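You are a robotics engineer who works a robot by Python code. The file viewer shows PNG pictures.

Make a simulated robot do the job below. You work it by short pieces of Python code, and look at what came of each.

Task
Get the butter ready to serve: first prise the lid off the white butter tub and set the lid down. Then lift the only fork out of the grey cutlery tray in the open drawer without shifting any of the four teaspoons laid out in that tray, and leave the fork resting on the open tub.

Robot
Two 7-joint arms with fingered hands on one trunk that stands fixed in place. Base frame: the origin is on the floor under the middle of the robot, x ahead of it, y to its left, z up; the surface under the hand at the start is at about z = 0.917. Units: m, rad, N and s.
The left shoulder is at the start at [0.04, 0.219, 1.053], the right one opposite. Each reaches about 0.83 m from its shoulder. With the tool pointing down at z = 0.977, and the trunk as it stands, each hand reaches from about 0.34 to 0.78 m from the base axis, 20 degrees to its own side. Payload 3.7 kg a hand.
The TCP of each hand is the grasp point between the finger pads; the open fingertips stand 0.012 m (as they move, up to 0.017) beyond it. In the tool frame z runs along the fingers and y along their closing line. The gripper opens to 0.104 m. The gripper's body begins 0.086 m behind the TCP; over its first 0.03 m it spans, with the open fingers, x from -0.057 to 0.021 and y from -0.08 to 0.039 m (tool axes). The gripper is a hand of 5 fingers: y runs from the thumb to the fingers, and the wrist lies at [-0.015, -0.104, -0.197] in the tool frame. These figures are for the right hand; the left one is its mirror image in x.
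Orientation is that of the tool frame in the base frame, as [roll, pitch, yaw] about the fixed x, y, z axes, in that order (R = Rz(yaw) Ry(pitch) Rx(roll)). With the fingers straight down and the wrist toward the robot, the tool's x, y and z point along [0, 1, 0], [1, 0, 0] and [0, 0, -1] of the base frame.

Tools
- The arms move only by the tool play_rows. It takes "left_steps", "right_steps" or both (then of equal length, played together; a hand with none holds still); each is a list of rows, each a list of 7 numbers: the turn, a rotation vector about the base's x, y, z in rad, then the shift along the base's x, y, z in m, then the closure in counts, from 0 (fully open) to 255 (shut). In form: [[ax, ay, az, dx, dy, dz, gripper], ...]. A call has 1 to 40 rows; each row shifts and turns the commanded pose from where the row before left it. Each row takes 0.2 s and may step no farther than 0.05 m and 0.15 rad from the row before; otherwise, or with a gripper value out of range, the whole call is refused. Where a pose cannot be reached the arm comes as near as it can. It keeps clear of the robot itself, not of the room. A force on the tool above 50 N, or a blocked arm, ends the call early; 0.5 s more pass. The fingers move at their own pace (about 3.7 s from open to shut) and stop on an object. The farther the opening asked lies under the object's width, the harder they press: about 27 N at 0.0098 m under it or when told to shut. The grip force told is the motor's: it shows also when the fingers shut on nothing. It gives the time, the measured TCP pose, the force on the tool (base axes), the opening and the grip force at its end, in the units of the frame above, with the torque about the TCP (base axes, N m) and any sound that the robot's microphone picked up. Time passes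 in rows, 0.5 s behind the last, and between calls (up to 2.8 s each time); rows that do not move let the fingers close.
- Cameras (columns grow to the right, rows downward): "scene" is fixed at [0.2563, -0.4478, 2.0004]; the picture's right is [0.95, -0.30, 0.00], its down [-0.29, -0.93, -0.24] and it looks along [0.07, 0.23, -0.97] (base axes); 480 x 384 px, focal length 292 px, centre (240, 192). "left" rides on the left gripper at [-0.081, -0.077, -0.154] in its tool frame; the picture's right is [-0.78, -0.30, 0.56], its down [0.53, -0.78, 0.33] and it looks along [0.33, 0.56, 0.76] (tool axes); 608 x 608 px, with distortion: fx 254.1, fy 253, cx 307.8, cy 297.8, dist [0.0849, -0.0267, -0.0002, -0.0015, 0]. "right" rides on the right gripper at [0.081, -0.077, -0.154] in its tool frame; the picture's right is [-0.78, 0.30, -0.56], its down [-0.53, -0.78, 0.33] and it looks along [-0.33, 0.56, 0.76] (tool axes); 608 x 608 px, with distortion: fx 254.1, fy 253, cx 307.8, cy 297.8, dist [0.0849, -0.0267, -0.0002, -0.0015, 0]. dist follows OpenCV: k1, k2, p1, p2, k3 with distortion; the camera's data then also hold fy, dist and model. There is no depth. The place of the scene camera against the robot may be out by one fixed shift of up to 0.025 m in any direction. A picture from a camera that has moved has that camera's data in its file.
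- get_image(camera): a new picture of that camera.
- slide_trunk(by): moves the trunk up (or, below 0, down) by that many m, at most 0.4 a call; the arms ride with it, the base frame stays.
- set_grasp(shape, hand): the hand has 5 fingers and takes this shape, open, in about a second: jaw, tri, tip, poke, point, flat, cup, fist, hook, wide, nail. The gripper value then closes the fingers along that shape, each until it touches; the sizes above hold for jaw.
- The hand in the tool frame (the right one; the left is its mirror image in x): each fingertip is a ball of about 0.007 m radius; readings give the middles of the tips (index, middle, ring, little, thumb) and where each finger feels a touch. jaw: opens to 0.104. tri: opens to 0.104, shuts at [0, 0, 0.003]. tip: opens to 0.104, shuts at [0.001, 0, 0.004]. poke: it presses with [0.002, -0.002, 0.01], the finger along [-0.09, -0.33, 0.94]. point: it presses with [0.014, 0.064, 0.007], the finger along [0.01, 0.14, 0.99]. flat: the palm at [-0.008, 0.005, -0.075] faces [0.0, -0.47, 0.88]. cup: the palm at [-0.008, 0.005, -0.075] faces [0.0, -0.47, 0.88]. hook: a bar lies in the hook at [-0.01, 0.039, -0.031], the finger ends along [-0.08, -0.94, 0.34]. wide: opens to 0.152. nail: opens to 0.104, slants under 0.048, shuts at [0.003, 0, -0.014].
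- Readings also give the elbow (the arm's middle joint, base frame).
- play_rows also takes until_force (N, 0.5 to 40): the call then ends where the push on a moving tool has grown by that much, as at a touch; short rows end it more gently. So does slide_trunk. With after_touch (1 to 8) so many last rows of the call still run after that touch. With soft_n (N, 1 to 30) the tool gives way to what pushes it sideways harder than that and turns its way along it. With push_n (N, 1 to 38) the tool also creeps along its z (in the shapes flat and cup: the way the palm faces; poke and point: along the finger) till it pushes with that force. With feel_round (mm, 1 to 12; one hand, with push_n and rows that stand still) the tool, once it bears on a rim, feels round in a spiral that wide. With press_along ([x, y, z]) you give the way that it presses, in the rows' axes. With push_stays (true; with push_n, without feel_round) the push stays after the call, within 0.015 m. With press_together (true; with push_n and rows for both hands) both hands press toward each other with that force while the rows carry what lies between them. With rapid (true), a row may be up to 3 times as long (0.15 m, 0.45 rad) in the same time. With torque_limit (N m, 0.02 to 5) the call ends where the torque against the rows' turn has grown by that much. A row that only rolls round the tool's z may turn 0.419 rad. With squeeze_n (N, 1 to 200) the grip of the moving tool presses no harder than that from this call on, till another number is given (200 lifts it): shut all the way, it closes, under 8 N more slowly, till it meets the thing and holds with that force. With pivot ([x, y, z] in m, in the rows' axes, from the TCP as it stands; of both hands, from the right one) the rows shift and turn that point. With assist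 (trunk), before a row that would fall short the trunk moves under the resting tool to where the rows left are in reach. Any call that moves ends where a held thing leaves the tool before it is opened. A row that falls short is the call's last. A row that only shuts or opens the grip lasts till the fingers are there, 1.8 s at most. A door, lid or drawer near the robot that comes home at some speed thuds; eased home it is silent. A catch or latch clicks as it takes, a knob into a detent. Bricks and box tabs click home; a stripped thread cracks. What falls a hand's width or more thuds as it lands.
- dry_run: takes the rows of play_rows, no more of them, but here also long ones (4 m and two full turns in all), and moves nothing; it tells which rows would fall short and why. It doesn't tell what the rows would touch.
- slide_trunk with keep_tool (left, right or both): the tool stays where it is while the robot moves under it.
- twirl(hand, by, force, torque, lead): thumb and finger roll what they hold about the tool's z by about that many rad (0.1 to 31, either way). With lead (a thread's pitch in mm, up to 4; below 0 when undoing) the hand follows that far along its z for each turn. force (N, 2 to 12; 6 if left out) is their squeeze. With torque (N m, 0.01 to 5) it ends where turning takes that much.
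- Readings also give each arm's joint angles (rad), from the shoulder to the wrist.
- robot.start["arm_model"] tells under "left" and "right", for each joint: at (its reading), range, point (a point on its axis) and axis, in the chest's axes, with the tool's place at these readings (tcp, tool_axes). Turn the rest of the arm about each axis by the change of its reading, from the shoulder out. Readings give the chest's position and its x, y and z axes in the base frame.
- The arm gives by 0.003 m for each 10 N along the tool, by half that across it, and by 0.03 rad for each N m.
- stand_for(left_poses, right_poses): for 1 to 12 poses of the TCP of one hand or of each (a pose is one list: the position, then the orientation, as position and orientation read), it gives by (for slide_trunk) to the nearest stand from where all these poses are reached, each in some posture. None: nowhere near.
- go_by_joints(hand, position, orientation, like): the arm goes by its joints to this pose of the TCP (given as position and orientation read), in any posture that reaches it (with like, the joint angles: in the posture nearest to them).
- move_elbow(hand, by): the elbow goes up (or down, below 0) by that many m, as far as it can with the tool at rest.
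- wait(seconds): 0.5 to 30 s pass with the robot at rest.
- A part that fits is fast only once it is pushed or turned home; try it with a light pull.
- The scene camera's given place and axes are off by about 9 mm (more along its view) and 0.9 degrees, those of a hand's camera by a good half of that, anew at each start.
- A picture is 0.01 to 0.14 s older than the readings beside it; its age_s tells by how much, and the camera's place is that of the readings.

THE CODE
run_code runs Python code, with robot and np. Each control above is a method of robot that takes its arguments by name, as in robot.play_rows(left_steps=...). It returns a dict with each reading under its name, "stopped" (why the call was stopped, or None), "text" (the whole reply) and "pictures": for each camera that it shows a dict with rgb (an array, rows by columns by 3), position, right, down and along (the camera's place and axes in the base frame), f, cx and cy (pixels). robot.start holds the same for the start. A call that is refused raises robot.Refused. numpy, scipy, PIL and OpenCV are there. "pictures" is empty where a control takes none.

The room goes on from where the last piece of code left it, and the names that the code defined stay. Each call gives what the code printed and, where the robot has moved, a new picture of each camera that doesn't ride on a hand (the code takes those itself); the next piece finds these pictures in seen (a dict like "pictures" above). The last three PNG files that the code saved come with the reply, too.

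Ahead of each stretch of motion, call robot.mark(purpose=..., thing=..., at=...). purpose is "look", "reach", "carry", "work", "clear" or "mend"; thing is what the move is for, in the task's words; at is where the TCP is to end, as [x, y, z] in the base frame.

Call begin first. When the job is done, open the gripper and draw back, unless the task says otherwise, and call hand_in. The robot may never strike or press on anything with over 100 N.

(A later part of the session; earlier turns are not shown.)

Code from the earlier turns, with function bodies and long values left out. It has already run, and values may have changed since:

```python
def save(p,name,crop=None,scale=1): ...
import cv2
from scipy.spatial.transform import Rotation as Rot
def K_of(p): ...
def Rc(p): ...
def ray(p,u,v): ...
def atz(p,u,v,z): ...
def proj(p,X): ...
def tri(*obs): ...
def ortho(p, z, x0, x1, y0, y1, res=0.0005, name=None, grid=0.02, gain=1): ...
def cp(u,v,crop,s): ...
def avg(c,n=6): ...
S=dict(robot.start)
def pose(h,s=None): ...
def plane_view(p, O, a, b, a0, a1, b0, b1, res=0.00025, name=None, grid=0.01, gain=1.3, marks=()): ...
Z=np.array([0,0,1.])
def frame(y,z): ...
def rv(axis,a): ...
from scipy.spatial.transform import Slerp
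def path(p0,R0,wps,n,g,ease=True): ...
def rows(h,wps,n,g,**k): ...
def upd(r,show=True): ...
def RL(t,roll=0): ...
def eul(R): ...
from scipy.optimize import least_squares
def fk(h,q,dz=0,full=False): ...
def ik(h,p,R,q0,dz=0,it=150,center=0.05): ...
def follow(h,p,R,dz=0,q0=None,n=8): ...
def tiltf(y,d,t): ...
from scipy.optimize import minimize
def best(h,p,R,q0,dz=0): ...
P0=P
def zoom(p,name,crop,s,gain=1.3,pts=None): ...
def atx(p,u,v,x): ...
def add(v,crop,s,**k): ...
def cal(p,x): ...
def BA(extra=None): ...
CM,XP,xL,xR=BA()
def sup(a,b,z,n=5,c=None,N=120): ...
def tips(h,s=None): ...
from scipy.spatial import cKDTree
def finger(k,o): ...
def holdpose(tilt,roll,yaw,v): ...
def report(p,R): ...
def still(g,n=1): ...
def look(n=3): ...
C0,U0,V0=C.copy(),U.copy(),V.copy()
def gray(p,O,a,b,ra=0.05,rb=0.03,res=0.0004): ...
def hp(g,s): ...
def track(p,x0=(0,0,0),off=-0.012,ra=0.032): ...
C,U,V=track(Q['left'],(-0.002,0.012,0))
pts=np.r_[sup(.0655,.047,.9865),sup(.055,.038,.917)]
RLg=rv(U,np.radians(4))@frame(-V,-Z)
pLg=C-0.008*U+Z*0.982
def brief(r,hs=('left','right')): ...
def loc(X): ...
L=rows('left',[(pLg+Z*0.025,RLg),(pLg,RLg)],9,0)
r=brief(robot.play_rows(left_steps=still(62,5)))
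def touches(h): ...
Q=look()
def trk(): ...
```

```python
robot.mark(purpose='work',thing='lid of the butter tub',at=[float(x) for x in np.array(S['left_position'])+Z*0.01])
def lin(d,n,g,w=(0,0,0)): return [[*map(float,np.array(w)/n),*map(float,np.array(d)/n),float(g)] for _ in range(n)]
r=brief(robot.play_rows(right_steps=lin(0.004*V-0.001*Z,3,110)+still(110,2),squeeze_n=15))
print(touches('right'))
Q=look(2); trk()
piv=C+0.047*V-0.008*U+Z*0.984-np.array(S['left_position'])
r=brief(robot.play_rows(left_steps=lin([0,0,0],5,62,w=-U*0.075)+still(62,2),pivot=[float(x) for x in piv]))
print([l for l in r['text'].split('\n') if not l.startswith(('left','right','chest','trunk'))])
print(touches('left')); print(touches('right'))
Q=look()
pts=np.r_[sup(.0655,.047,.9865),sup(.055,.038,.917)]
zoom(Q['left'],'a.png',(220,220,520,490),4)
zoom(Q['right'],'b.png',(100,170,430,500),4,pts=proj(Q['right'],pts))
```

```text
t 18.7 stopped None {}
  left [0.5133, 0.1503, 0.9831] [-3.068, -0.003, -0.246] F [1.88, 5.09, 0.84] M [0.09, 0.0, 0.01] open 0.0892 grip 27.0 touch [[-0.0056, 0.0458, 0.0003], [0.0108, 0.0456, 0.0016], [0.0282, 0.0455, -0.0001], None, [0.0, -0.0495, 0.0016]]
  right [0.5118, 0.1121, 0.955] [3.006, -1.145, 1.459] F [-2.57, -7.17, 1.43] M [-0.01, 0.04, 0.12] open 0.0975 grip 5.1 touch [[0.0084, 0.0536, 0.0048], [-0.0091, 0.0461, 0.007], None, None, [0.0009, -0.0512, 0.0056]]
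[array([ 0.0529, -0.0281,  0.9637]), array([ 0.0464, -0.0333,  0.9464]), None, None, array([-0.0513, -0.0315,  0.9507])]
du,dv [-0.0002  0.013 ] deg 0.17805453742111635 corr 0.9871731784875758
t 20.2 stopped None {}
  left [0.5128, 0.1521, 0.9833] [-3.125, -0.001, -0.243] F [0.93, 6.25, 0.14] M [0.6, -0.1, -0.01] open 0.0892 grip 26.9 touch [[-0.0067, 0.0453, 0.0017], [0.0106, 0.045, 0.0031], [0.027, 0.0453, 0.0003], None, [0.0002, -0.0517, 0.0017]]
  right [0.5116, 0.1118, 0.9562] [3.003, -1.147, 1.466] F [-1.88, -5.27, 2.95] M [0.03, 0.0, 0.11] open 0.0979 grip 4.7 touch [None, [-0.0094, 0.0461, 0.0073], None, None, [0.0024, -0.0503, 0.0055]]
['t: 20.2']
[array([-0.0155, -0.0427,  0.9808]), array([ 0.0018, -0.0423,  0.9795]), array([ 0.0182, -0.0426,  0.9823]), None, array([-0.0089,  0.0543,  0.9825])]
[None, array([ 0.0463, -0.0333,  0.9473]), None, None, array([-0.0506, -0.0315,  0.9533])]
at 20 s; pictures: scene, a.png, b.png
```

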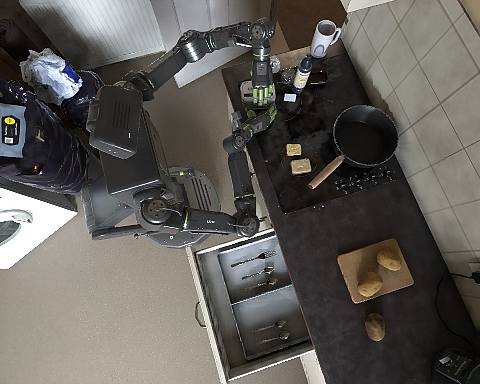

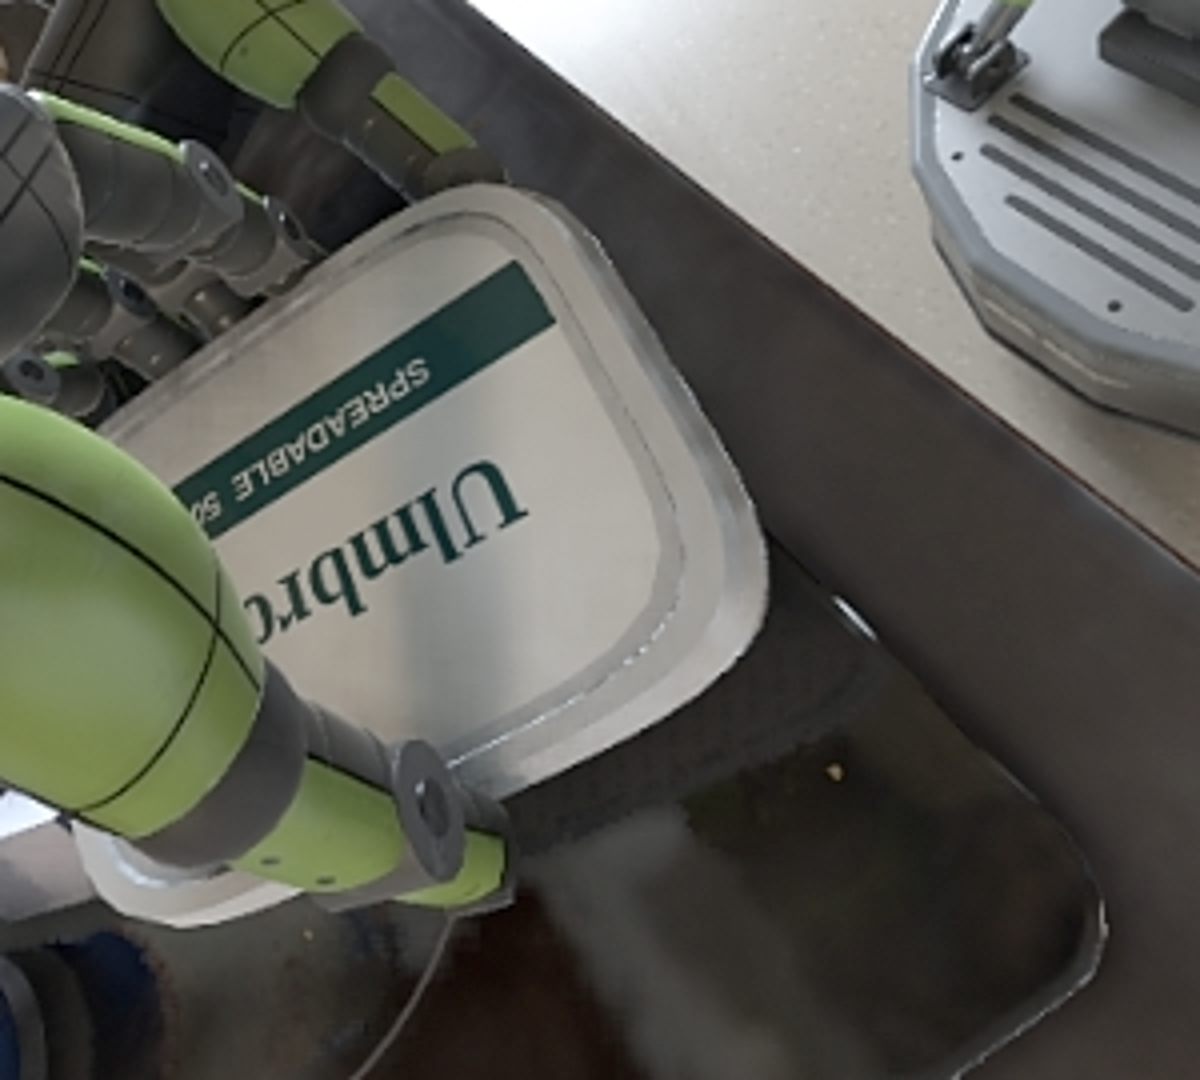

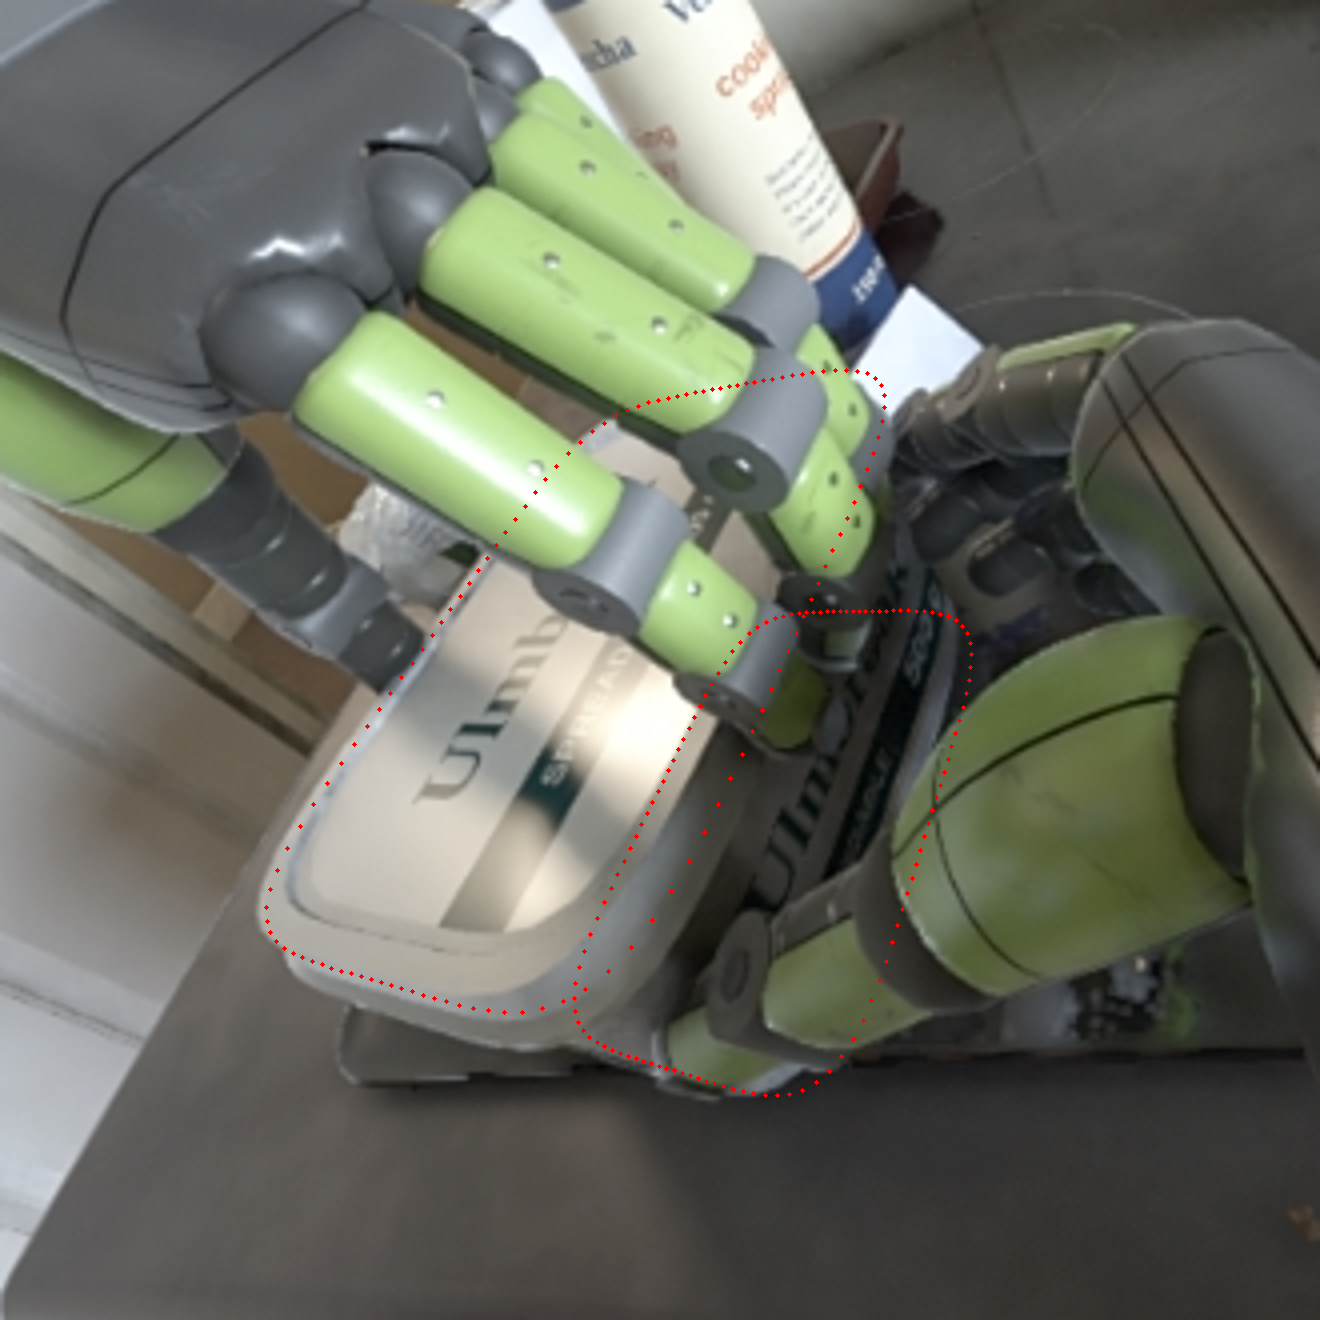

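```python
def extra(r): print([l for l in r['text'].split('\n') if not l.startswith(('left','right','chest','trunk'))])
def show2():
    global Q
    Q=look(2)
    zoom(Q['left'],'a.png',(220,190,520,490),3)
    zoom(Q['right'],'b.png',(100,170,430,500),3,gain=1.6)
r=brief(robot.play_rows(left_steps=lin(0.004*Z-0.001*V,5,62,w=-U*0.03)+still(62,2),right_steps=lin(0.003*V-0.0015*Z,5,110)+still(110,2)))
extra(r); print(touches('left')); print(touches('right')); print(loc(tips('right')))
show2()
```

```text
t 21.7 stopped None {}
  left [0.5145, 0.1513, 0.9863] [3.127, -0.001, -0.244] F [2.88, 6.66, -3.53] M [0.52, -0.11, 0.08] open 0.0892 grip 27.1 touch [[-0.0058, 0.0446, 0.0024], [0.0108, 0.0458, 0.0036], [0.0279, 0.045, 0.0006], None, [0.0005, -0.0504, 0.0025]]
  right [0.5144, 0.1117, 0.9559] [3.02, -1.146, 1.452] F [-2.89, -6.22, 3.67] M [0.03, 0.02, 0.07] open 0.0948 grip 5.0 touch [None, [-0.0086, 0.046, 0.0054], None, None, [0.0036, -0.0508, 0.0046]]
['t: 21.7']
[array([-0.0128, -0.0424,  0.9845]), array([ 0.0038, -0.0436,  0.9834]), array([ 0.0209, -0.0427,  0.9864]), None, array([-0.0067,  0.0526,  0.9831])]
[None, array([ 0.0488, -0.034 ,  0.9482]), None, None, array([-0.0485, -0.0313,  0.9548])]
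[[ 0.0599 -0.0308  0.9636]
 [ 0.0525 -0.0356  0.9464]
 [ 0.0539 -0.0465  0.9338]
 [ 0.0556 -0.067   0.9255]
 [-0.0531 -0.0347  0.9527]]
at 22 s; pictures: scene, a.png, b.png
```

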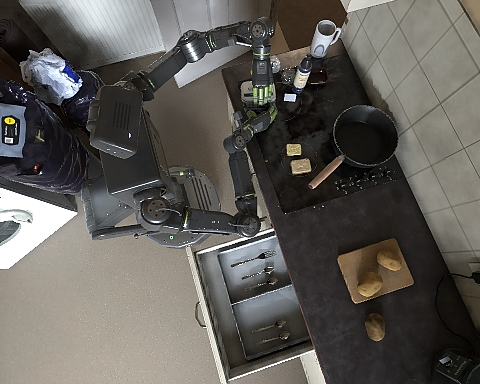

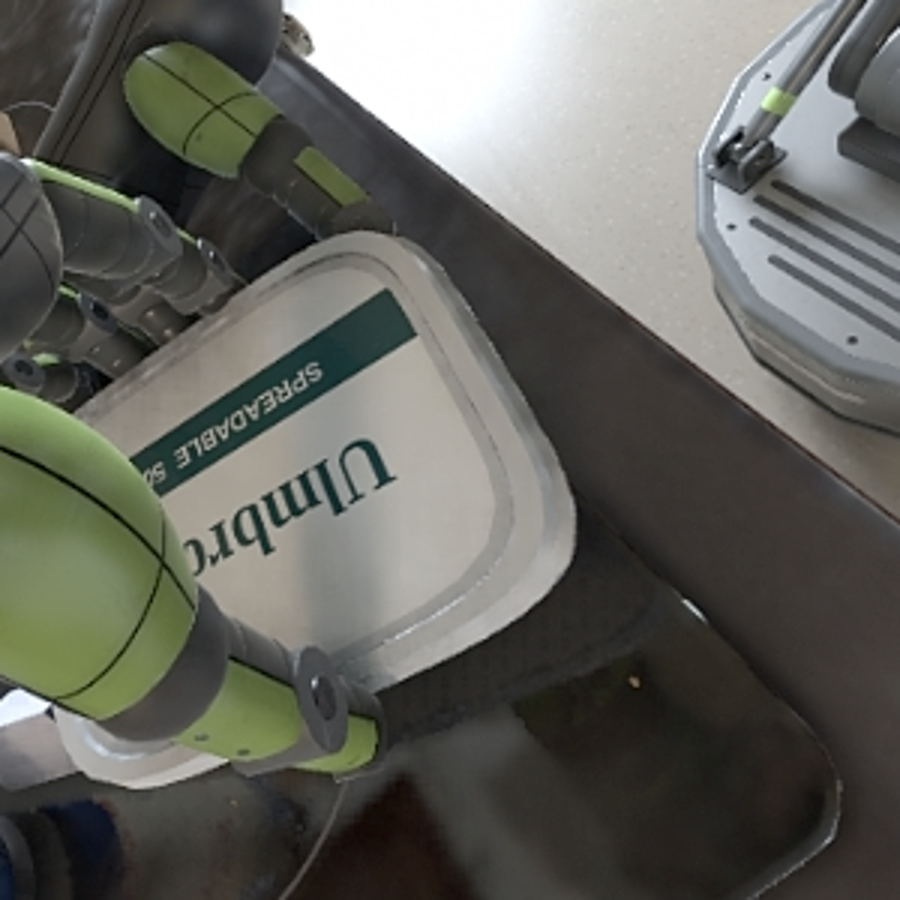

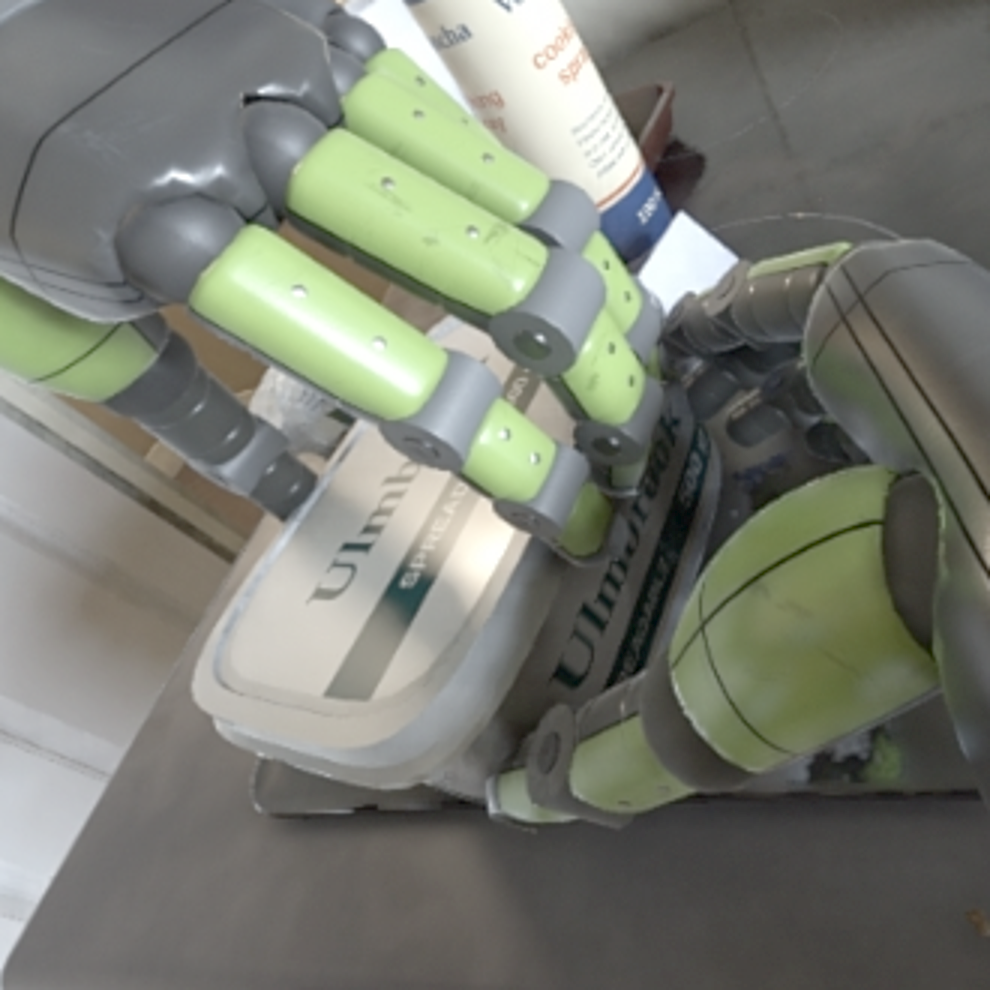

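```python
def track6(p,x0,off=-0.028,ra=0.024):
    T=gray(CM['L0'],C0+Z*0.9846+off*U0,U0,V0,ra=ra); x=np.array(x0,float)
    def fr(x):
        R=cv2.Rodrigues((x[3]*U0+x[4]*V0+x[5]*Z)*20)[0]; return C0+Z*0.9846+x[0]*U0+x[1]*V0+x[2]*Z,R
    for s in(4,1.5,1):
        t=hp(T,s).ravel(); t=(t-t.mean())/t.std()
        def f(x):
            c,R=fr(x); g=hp(gray(p,c+off*R@U0,R@U0,R@V0,ra=ra),s).ravel(); return (g-g.mean())/g.std()-t
        r=least_squares(f,x,diff_step=None,x_scale=0.001); x=r.x
    print('duvz',x[:3],'deg',np.degrees(x[3:]*20),'rms',np.sqrt(np.mean(r.fun**2))); return fr(x)
ct,Rt=track6(Q['left'],(0.001,0.014,0.003,-0.004,0,0))
def tf(X): return (X-(C0+Z*0.9846))@Rt.T+ct
Cs,Us,Vs=C,U,V; C,U,V=C0,U0,V0
body0=np.concatenate([sup(.0545+.006*t,.0375+.0055*t,.917+.057*t,n=4.3,N=360) for t in np.linspace(0,1,58)])
lid0=np.concatenate([sup(.066,.0472,z,n=4.5,N=360) for z in np.linspace(.974,.9865,13)])
C,U,V=Cs,Us,Vs
body,lid=tf(body0),tf(lid0); Tb,Tl=cKDTree(body),cKDTree(lid); print('lowest',body[:,2].min(),body[:360,2].max())
p,R=pose('right'); print(loc(p),R); print(report(p,R))
for d in(0.006,0.009,0.012,0.015):
    R2=tiltf(U,V,24); R2=rv(V,np.radians(-1))@R2
    p2=p+d*V-0.002*U
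    print(d,report(p2,R2))
print(S['right_joint angles'])
print(robot.dry_run(right_steps=rows('right',[(p2,R2)],4,50))['text'])
```

```text
duvz [0.0009 0.0144 0.0023] deg [-4.0001 -0.2801 -0.0482] rms 0.162379700572498
lowest 0.9167559081932156 0.9221922640408654
[[ 0.0024 -0.0362  0.9559]] [[ 0.0488  0.9725  0.2276]
 [ 0.4092 -0.2274  0.8836]
 [ 0.9111  0.05   -0.4091]]
i:105(v-27 z964 s0)/85(v-42 z979 s22) m:95(v-30 z946 s0)/85(v-42 z979 s24) r:85(v-34 z932 s0)/85(v-42 z979 s20) t:107(v-30 z953 s0)/85(v-43 z979 s26)
0.006 i:112(v-26 z964 s2)/85(v-42 z979 s28) m:104(v-28 z945 s0)/85(v-43 z979 s30) r:86(v-33 z929 s0)/85(v-43 z979 s26) t:111(v-30 z957 s6)/85(v-43 z979 s30)
0.009 i:114(v-27 z966 s6)/94(v-42 z979 s30) m:106(v-26 z946 s0)/85(v-43 z979 s32) r:92(v-31 z930 s0)/85(v-43 z979 s30) t:115(v-30 z959 s10)/85(v-43 z979 s34)
0.012 i:117(v-27 z967 s10)/114(v-39 z979 s26) m:108(v-27 z947 s4)/85(v-43 z979 s36) r:96(v-30 z931 s0)/85(v-43 z979 s32) t:118(v-30 z960 s12)/85(v-43 z979 s36)
0.015 i:120(v-27 z969 s12)/125(v-37 z979 s24) m:111(v-26 z949 s6)/85(v-43 z979 s38) r:100(v-28 z931 s0)/85(v-43 z979 s34) t:123(v-30 z962 s16)/85(v-43 z979 s38)
[1.185, 0.403, -1.264, 1.979, -2.855, 1.007, -0.852]
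every row is in reach
right fingertips at the last pose, as now bent (base frame): [[0.572, 0.119, 0.959], [0.563, 0.116, 0.942], [0.561, 0.106, 0.929], [0.556, 0.086, 0.921], [0.461, 0.146, 0.952]]
at 22 s; pictures: scene
```

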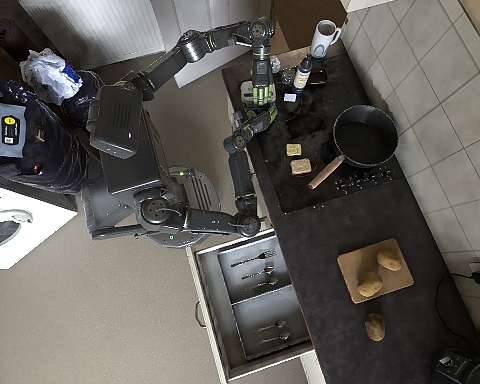

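```python
q=np.array(S['right_joint angles']); pf,Rf=fk('right',q); p,R=pose('right')
for tilt,roll,yaw in[(24,3,0),(24,2,0),(24,1,0),(24,2,3),(24,2,-3),(27,2,0),(27,3,0),(27,3,2),(21,2,0)]:
    R2=rv(Z,np.radians(-yaw))@rv(V,np.radians(-roll))@tiltf(U,V,tilt)
    low=min((R2@np.array(q_))[2] for q_ in [(-.0432,.054,-.017),(-.028,.056,0)])
    p2=C+0.0*U-0.0255*V+Z*(0.917+0.0085-low)
    print(tilt,roll,yaw,p2,ik('right',p2+pf-p,R2@R.T@Rf,q,center=0)[:2]); print('    ',report(p2,R2))
```

```text
24 3 0 [0.5147 0.1227 0.9552] (array([ 1.2053,  0.3679, -1.296 ,  1.9607, -2.8623,  1.0312, -0.8052]), np.float64(0.00902422604699781))
     i:117(v-27 z968 s8)/119(v-39 z979 s22) m:108(v-26 z948 s2)/85(v-43 z979 s34) r:94(v-30 z932 s0)/85(v-43 z979 s30) t:115(v-30 z956 s10)/85(v-43 z979 s36)
24 2 0 [0.5147 0.1227 0.9561] (array([ 1.1907,  0.362 , -1.2699,  1.9585, -2.8623,  1.0394, -0.8274]), np.float64(0.0013381274544675178))
     i:117(v-27 z968 s8)/118(v-39 z979 s22) m:108(v-26 z948 s2)/85(v-43 z979 s34) r:95(v-30 z932 s0)/85(v-43 z979 s30) t:116(v-30 z959 s12)/85(v-43 z979 s34)
24 1 0 [0.5147 0.1227 0.9571] (array([ 1.1907,  0.3599, -1.2595,  1.9562, -2.8438,  1.0442, -0.8325]), np.float64(2.0014830212433605e-16))
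     i:116(v-27 z968 s8)/117(v-39 z979 s22) m:108(v-26 z948 s2)/85(v-43 z979 s34) r:95(v-30 z932 s0)/85(v-43 z979 s30) t:116(v-30 z961 s12)/85(v-43 z979 s34)
24 2 3 [0.5147 0.1227 0.9561] (array([ 1.3429,  0.3694, -1.4409,  1.9697, -2.8623,  1.0768, -0.6109]), np.float64(0.012287244096029706))
     i:114(v-28 z967 s6)/107(v-40 z979 s24) m:106(v-27 z947 s0)/85(v-43 z979 s32) r:91(v-32 z931 s0)/85(v-43 z979 s28) t:119(v-30 z960 s14)/85(v-43 z979 s36)
24 2 -3 [0.5147 0.1227 0.9561] (array([ 1.1974,  0.3845, -1.268 ,  1.9438, -2.8153,  0.9642, -0.8714]), np.float64(1.6711069443220838e-16))
     i:119(v-27 z969 s10)/126(v-36 z979 s20) m:110(v-26 z949 s4)/85(v-43 z979 s36) r:98(v-29 z932 s0)/85(v-43 z979 s32) t:113(v-30 z957 s8)/85(v-43 z979 s34)
27 2 0 [0.5147 0.1227 0.9544] (array([ 1.2213,  0.3519, -1.2774,  1.9513, -2.8156,  1.0793, -0.864 ]), np.float64(0.0))
     i:117(v-28 z967 s10)/117(v-39 z979 s24) m:107(v-27 z946 s2)/85(v-43 z979 s36) r:92(v-31 z930 s0)/85(v-43 z979 s32) t:116(v-30 z958 s12)/85(v-43 z979 s36)
27 3 0 [0.5147 0.1227 0.9534] (array([ 1.216 ,  0.3522, -1.2821,  1.9541, -2.8385,  1.0769, -0.865 ]), np.float64(1.6711069443220838e-16))
     i:118(v-28 z968 s10)/118(v-39 z979 s24) m:107(v-27 z946 s2)/85(v-43 z979 s36) r:92(v-31 z930 s0)/85(v-43 z979 s32) t:115(v-30 z956 s12)/85(v-43 z979 s38)
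27 3 2 [0.5147 0.1227 0.9534] (array([ 1.2342,  0.3415, -1.3072,  1.961 , -2.8623,  1.1203, -0.8141]), np.float64(0.0009767731890179719))
     i:116(v-28 z966 s8)/109(v-41 z979 s26) m:106(v-27 z945 s0)/85(v-43 z979 s34) r:89(v-32 z930 s0)/85(v-43 z979 s30) t:118(v-30 z957 s14)/85(v-43 z979 s38)
21 2 0 [0.5147 0.1227 0.9578] (array([ 1.1133,  0.3555, -1.2112,  1.964 , -2.8623,  1.0109, -0.8458]), np.float64(0.019056793131002597))
     i:117(v-27 z969 s8)/119(v-38 z979 s20) m:109(v-26 z950 s2)/85(v-43 z979 s32) r:97(v-30 z933 s0)/85(v-43 z979 s28) t:116(v-30 z960 s10)/85(v-43 z979 s34)
at 22 s; pictures: none, as the robot has not moved
```

```python
R2=rv(Z,np.radians(-1))@rv(V,np.radians(-2))@tiltf(U,V,27); p2=C-0.0265*V+Z*0.955
robot.mark(purpose='mend',thing='white butter tub',at=[float(x) for x in p2])
r=brief(robot.play_rows(right_steps=still(45,1)+rows('right',[(p2-0.0012*V+0.001*Z,R2)],3,45)))
print(loc(S['right_position']),loc(tips('right')))
Q=look(2); ct,Rt=track6(Q['left'],(0.001,0.013,0.002,-0.0035,0,0))
body,lid=tf(body0),tf(lid0); Tb,Tl=cKDTree(body),cKDTree(lid); print('lowest',body[:,2].min(),body[:360,2].max())
print(report(*pose('right')))
show2()
```

```text
t 24.5 stopped None {'heard': 'pop'}
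  left [0.5124, 0.149, 0.9884] [3.106, -0.005, -0.249] F [1.0, 0.2, -0.7] M [0.04, 0.01, 0.0] open 0.0894 grip 27.8 touch [[-0.0065, 0.0466, 0.0013], [0.0111, 0.0462, 0.0025], [0.0281, 0.0452, 0.0006], None, [-0.0011, -0.0507, 0.0027]]
  right [0.5133, 0.1235, 0.9532] [3.073, -1.099, 1.362] F [0.7, -0.3, 1.0] M [0.02, 0.01, -0.05] open 0.1256 grip 0.0 touch None
[[-0.0015 -0.025   0.9532]] [[ 0.0665 -0.0263  0.9622]
 [ 0.0682 -0.0343  0.9469]
 [ 0.069  -0.045   0.9333]
 [ 0.0655 -0.0695  0.9299]
 [-0.0718 -0.0268  0.9523]]
duvz [0.0009 0.0115 0.006 ] deg [-6.5147 -0.1437  0.4426] rms 0.17173022351618544
lowest 0.9191316459131051 0.9276989018767251
i:122(v-32 z967 s12)/85(v-46 z985 s40) m:112(v-32 z947 s6)/85(v-46 z985 s42) r:101(v-34 z930 s0)/85(v-46 z985 s38) t:121(v-35 z960 s20)/85(v-47 z985 s44)
at 24 s; pictures: scene, a.png, b.png
```

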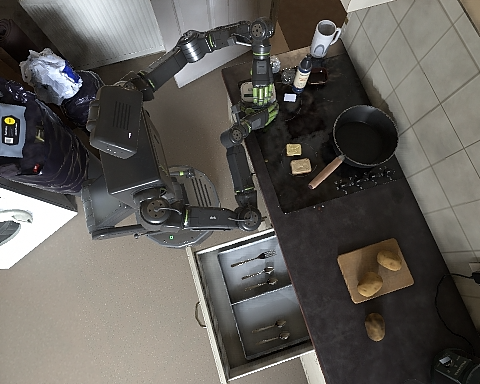

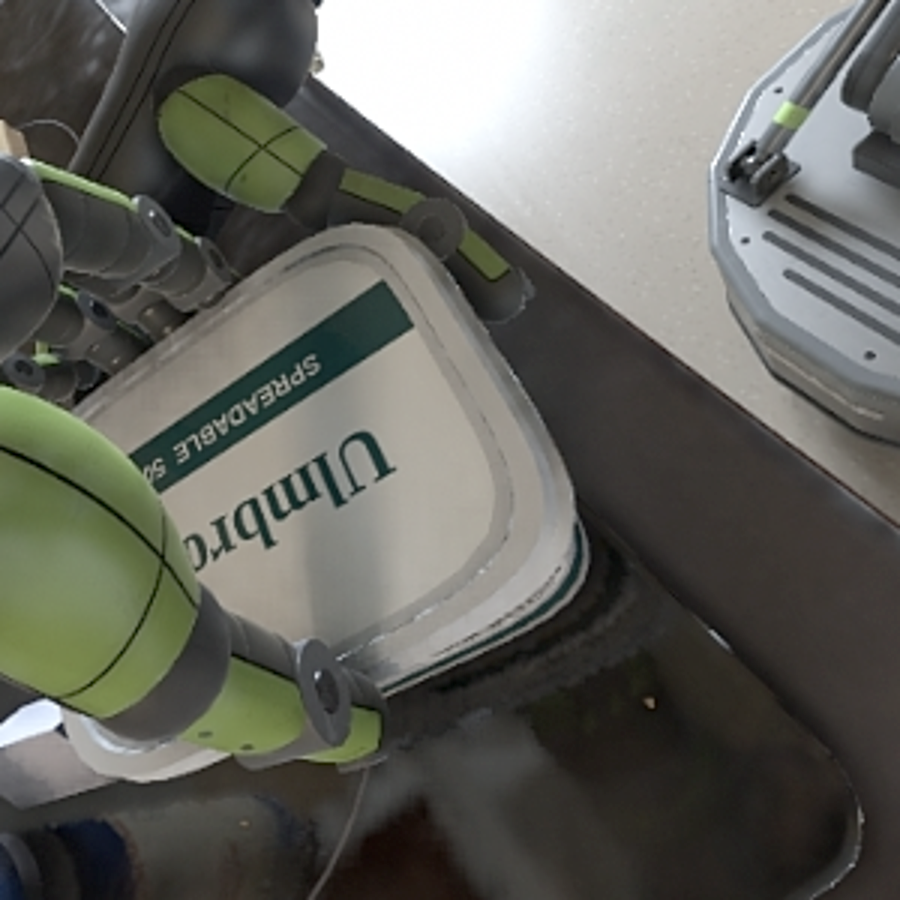

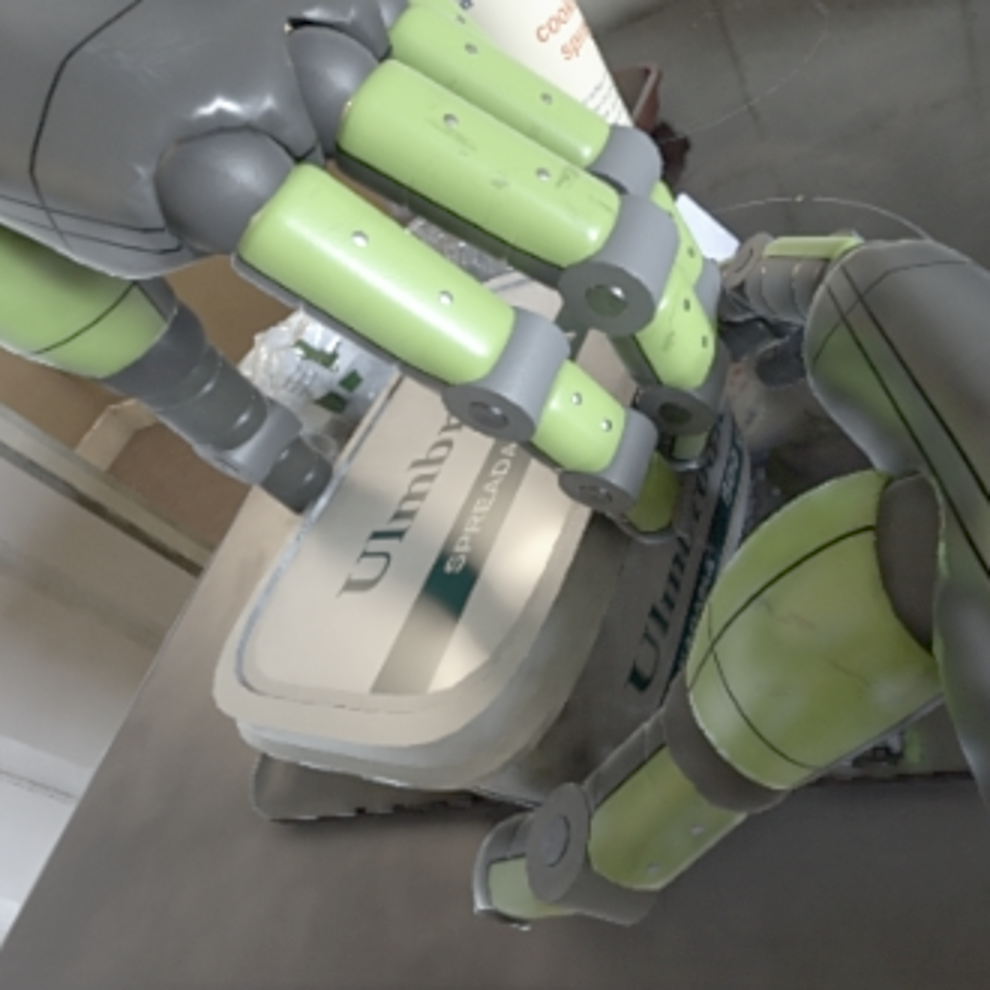

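```python
pl,Rl=pose('left')
lid_c_tool=Rl.T@(ct-pl); lid_R_tool=Rl.T@Rt
# hand orientation that holds the lid level
n=Rt@Z; Rlev=Rot.from_rotvec(np.cross(n,Z)/np.linalg.norm(np.cross(n,Z))*np.arccos(n[2])).as_matrix()@Rl
tgt=pl+Z*0.04
robot.mark(purpose='carry',thing='lid of the butter tub',at=[float(x) for x in tgt])
Rh=Slerp([0,1],Rot.from_matrix([Rl,Rlev]))(0.7).as_matrix()
r=brief(robot.play_rows(left_steps=rows('left',[(pl+Z*0.012,Rh),(tgt,Rlev)],8,62),until_force=4))
Q=look(3); save(Q['left'],'a.png',scale=2); save(Q['right'],'b.png',scale=2)
```

```text
t 26.8 stopped None {}
  left [0.512, 0.148, 1.029] [-3.065, 0.003, -0.25] F [0.4, -0.2, -0.4] M [0.01, 0.0, 0.01] open 0.0897 grip 27.5 touch [[-0.006, 0.0459, 0.0008], [0.0111, 0.0459, 0.003], [0.0277, 0.0459, 0.0017], None, [0.0001, -0.0499, 0.0023]]
  right [0.5129, 0.1236, 0.9531] [3.073, -1.099, 1.362] F [-0.6, -0.2, 1.1] M [0.02, 0.0, 0.03] open 0.1256 grip 0.0 touch None
at 27 s; pictures: scene, a.png, b.png
```

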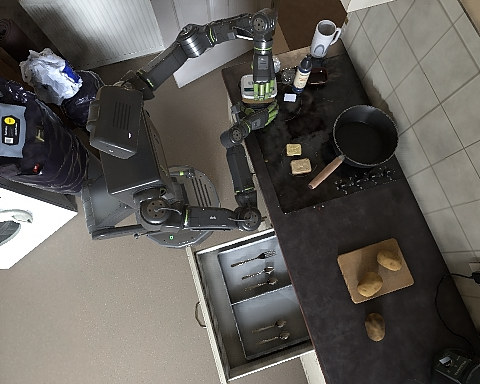

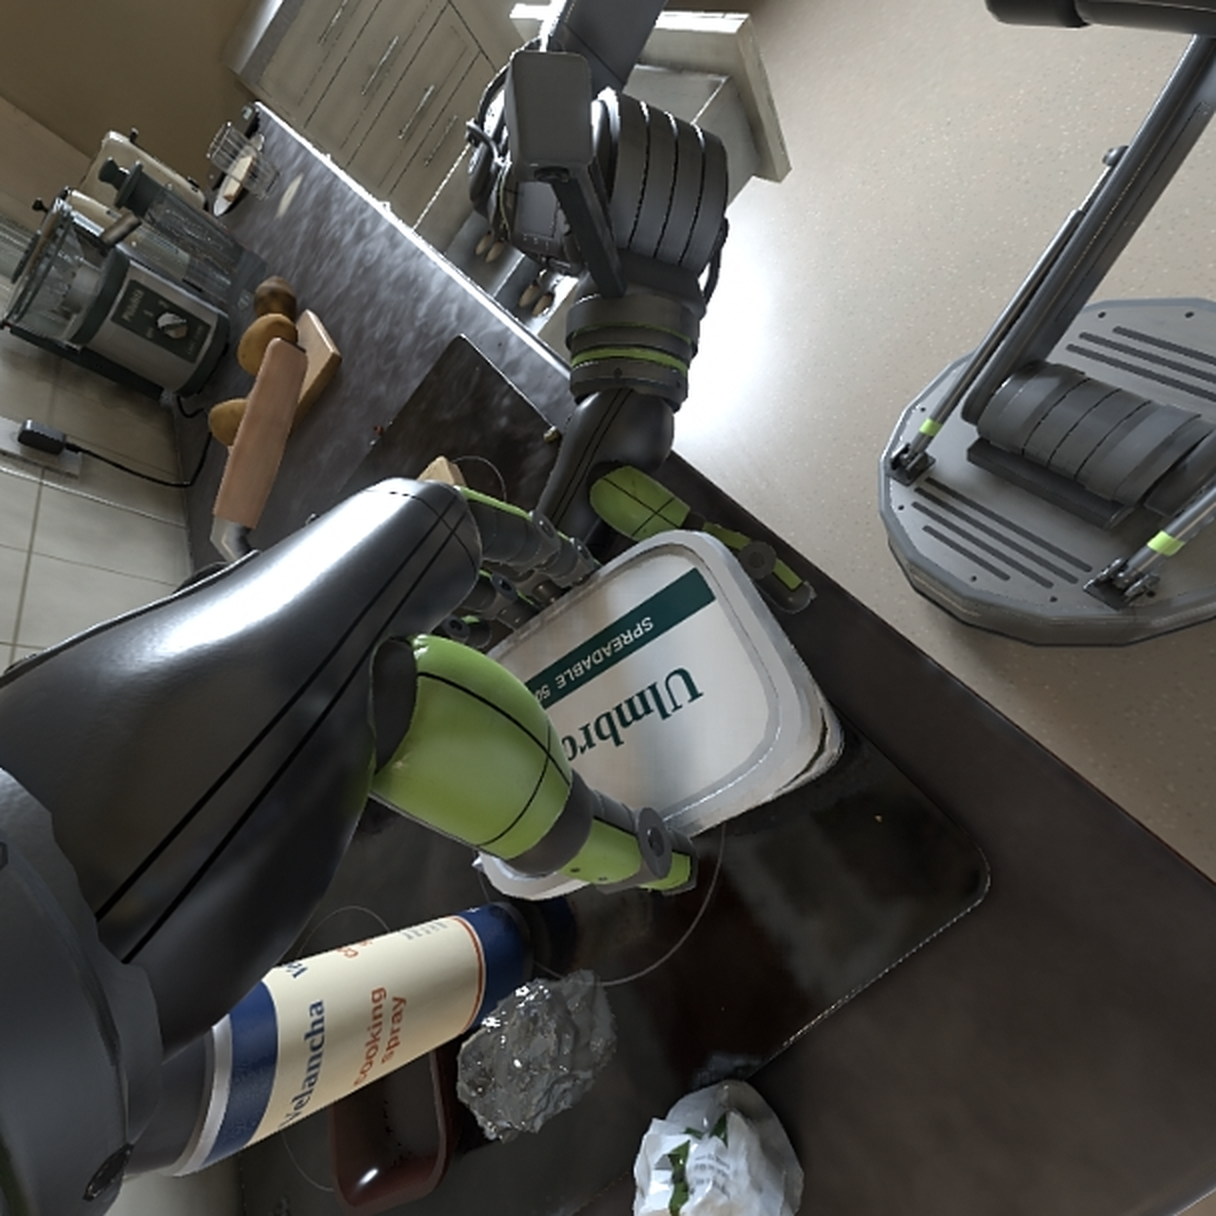

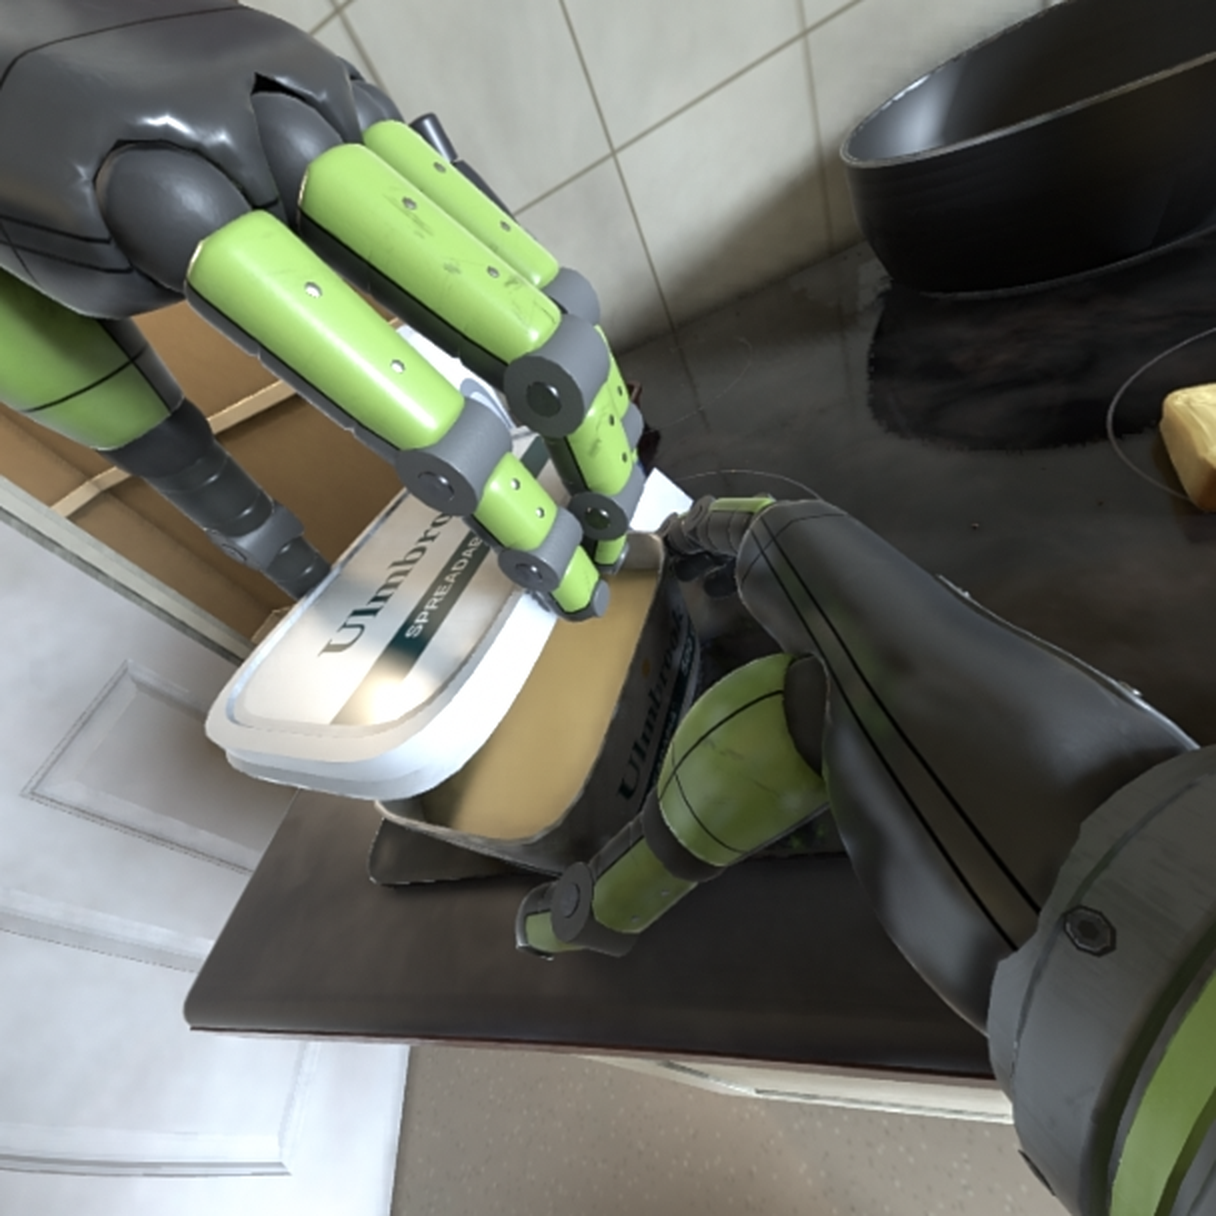

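```python
Qtub=Q
sc=P0['scene']
def sat(u,v,z): return atz(sc,*cp(u,v,(180,225),7),z)
for a,b in [((551,1063),(661,303)),((586,1074),(685,382)),((694,1135),(742,675))]:
    print(tri((CM['R0'],*cp(*a,(0,0),2)),(sc,*cp(*b,(180,225),7))))
print('fork end',sat(357,288,.75),'neck',sat(540,230,.755),'tip',sat(672,192,.755))
print('tray corner',sat(265,203,.79),'divider',sat(360,560,.79),'drawer side',sat(118,195,.85),sat(655,38,.85),'front',sat(60,160,.87))
RF=frame([0,-1,0],-Z); q0=np.array(S['right_joint angles'])
for dz in(0,0.1,0.15):
    for z in(0.75,0.82,0.9,1.0):
        print(dz,z,*follow('right',np.array([0.32,-0.44,z]),RF,dz,q0=np.array([1.24,1.48,-1.64,2.29,-2.28,1.79,-0.72])))
    for yaw in(-30,-14,10,30):
        print('  tub',dz,yaw,*follow('right',C+Z*1.0,rv(Z,np.radians(yaw))@frame([1,0,0],-Z),dz,q0=np.array(robot.start['right_joint angles'])))
```

```text
(array([ 0.3875, -0.5018,  0.7689]), [np.float64(0.003120247303618009), np.float64(0.0031202473036179112)])
(array([ 0.3868, -0.5479,  0.7654]), [np.float64(0.0031406539157725556), np.float64(0.0031406539157724464)])
(array([ 0.3661, -0.7066,  0.7641]), [np.float64(0.003379073100214513), np.float64(0.0033790731002145886)])
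fork end [ 0.2176 -0.4396  0.75  ] neck [ 0.3311 -0.4401  0.755 ] tip [ 0.4132 -0.4425  0.755 ]
tray corner [ 0.1818 -0.3783  0.79  ] divider [ 0.1778 -0.5807  0.79  ] drawer side [ 0.1095 -0.3535  0.85  ] [ 0.4197 -0.36    0.85  ] front [ 0.0869 -0.3278  0.87  ]
0 0.75 [ 1.3373  1.4234 -1.7298  2.2163 -2.2652  1.7733 -0.7173] 0.0 0.23 [ 0.1032 -0.5295  1.0354]
0 0.82 [ 1.6071  1.4733 -1.7519  2.2789 -2.1195  1.9212 -0.8172] 0.0 0.09 [ 0.0901 -0.5324  1.052 ]
0 0.9 [ 2.1179  1.463  -1.9734  2.2754 -1.9336  2.0071 -0.9147] 0.0283 0.0 [ 0.0884 -0.532   1.0742]
0 1.0 [ 2.8487  1.2891 -2.4513  2.1589 -1.6695  2.0071 -1.0094] 0.0503 0.0 [ 0.0844 -0.5202  1.1431]
  tub 0 -30 [ 2.0345 -0.3995 -1.7665  0.8137 -1.6475  1.6758 -1.484 ] 0.0 0.0 [ 0.2958 -0.0772  1.1772]
  tub 0 -14 [ 2.0419 -0.2701 -1.7349  1.0234 -1.6782  1.5286 -1.6278] 0.0 0.13 [ 0.3087 -0.1149  1.1868]
  tub 0 10 [ 2.0025 -0.1149 -1.6711  1.2005 -1.7113  1.3244 -1.9483] 0.0 0.29 [ 0.3245 -0.1625  1.1825]
  tub 0 30 [ 1.9486 -0.024  -1.6158  1.2428 -1.6548  1.1764 -2.316 ] 0.0 0.38 [ 0.3342 -0.191   1.1694]
0.1 0.75 [ 1.0932  1.2865 -1.783   2.0324 -2.4272  1.5788 -0.5807] 0.0 0.43 [ 0.1333 -0.5177  1.1005]
0.1 0.82 [ 1.2494  1.3892 -1.7387  2.1721 -2.3207  1.7135 -0.6748] 0.0 0.29 [ 0.1113 -0.5271  1.1264]
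0.1 0.9 [ 1.519   1.4638 -1.737   2.2671 -2.1628  1.878  -0.789 ] 0.0 0.13 [ 0.0928 -0.5319  1.1477]
0.1 1.0 [ 2.1179  1.463  -1.9734  2.2754 -1.9336  2.0071 -0.9147] 0.0283 0.0 [ 0.0884 -0.532   1.1742]
  tub 0.1 -30 [ 1.8258 -0.3645 -1.7901  0.9604 -1.8223  1.6194 -1.3204] 0.0 0.04 [ 0.3207 -0.0874  1.2222]
  tub 0.1 -14 [ 1.836  -0.2488 -1.7736  1.1467 -1.872   1.4777 -1.4759] 0.0 0.15 [ 0.3326 -0.1216  1.2288]
  tub 0.1 10 [ 1.8153 -0.0993 -1.7377  1.312  -1.9157  1.2544 -1.8011] 0.0 0.3 [ 0.3447 -0.1676  1.2261]
  tub 0.1 30 [ 1.7894 -0.0061 -1.7154  1.3523 -1.846   1.0609 -2.1727] 0.0 0.4 [ 0.3497 -0.1969  1.2194]
0.15 0.75 [ 1.013   1.1968 -1.8277  1.9039 -2.4805  1.4822 -0.5185] 0.0 0.38 [ 0.1505 -0.5069  1.1286]
0.15 0.82 [ 1.1317  1.3187 -1.7676  2.0773 -2.4004  1.617  -0.6068] 0.0 0.39 [ 0.1267 -0.521   1.1585]
0.15 0.9 [ 1.3373  1.4234 -1.7298  2.2163 -2.2652  1.7733 -0.7173] 0.0 0.23 [ 0.1032 -0.5295  1.1854]
0.15 1.0 [ 1.7594  1.4794 -1.7932  2.287  -2.0528  1.9862 -0.8578] 0.0 0.02 [ 0.0879 -0.5327  1.2085]
  tub 0.15 -30 [ 1.7056 -0.3631 -1.8015  0.974  -1.9289  1.5958 -1.2739] 0.0 0.04 [ 0.3271 -0.0878  1.2378]
  tub 0.15 -14 [ 1.7224 -0.2504 -1.7965  1.1585 -1.9772  1.454  -1.4277] 0.0 0.15 [ 0.3392 -0.1212  1.2447]
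  tub 0.15 10 [ 1.7154 -0.1031 -1.7757  1.3229 -2.02    1.2199 -1.748 ] 0.0 0.3 [ 0.3503 -0.1666  1.2446]
  tub 0.15 30 [ 1.7002 -0.01   -1.7616  1.363  -1.9503  1.0107 -2.1168] 0.0 0.39 [ 0.3543 -0.1959  1.2406]
at 27 s; pictures: none, as the robot has not moved
```

```python
sc2=avg('scene',8)
zoom(sc2,'a.png',(175,165,345,325),7,gain=1.3)
zoom(CM['R0'],'b.png',(140,420,440,608),4,gain=1.0)
zoom(CM['L1'],'c.png',(200,20,440,220),5,gain=1.0)
```

```text
at 27 s; pictures: a.png, b.png, c.png
```

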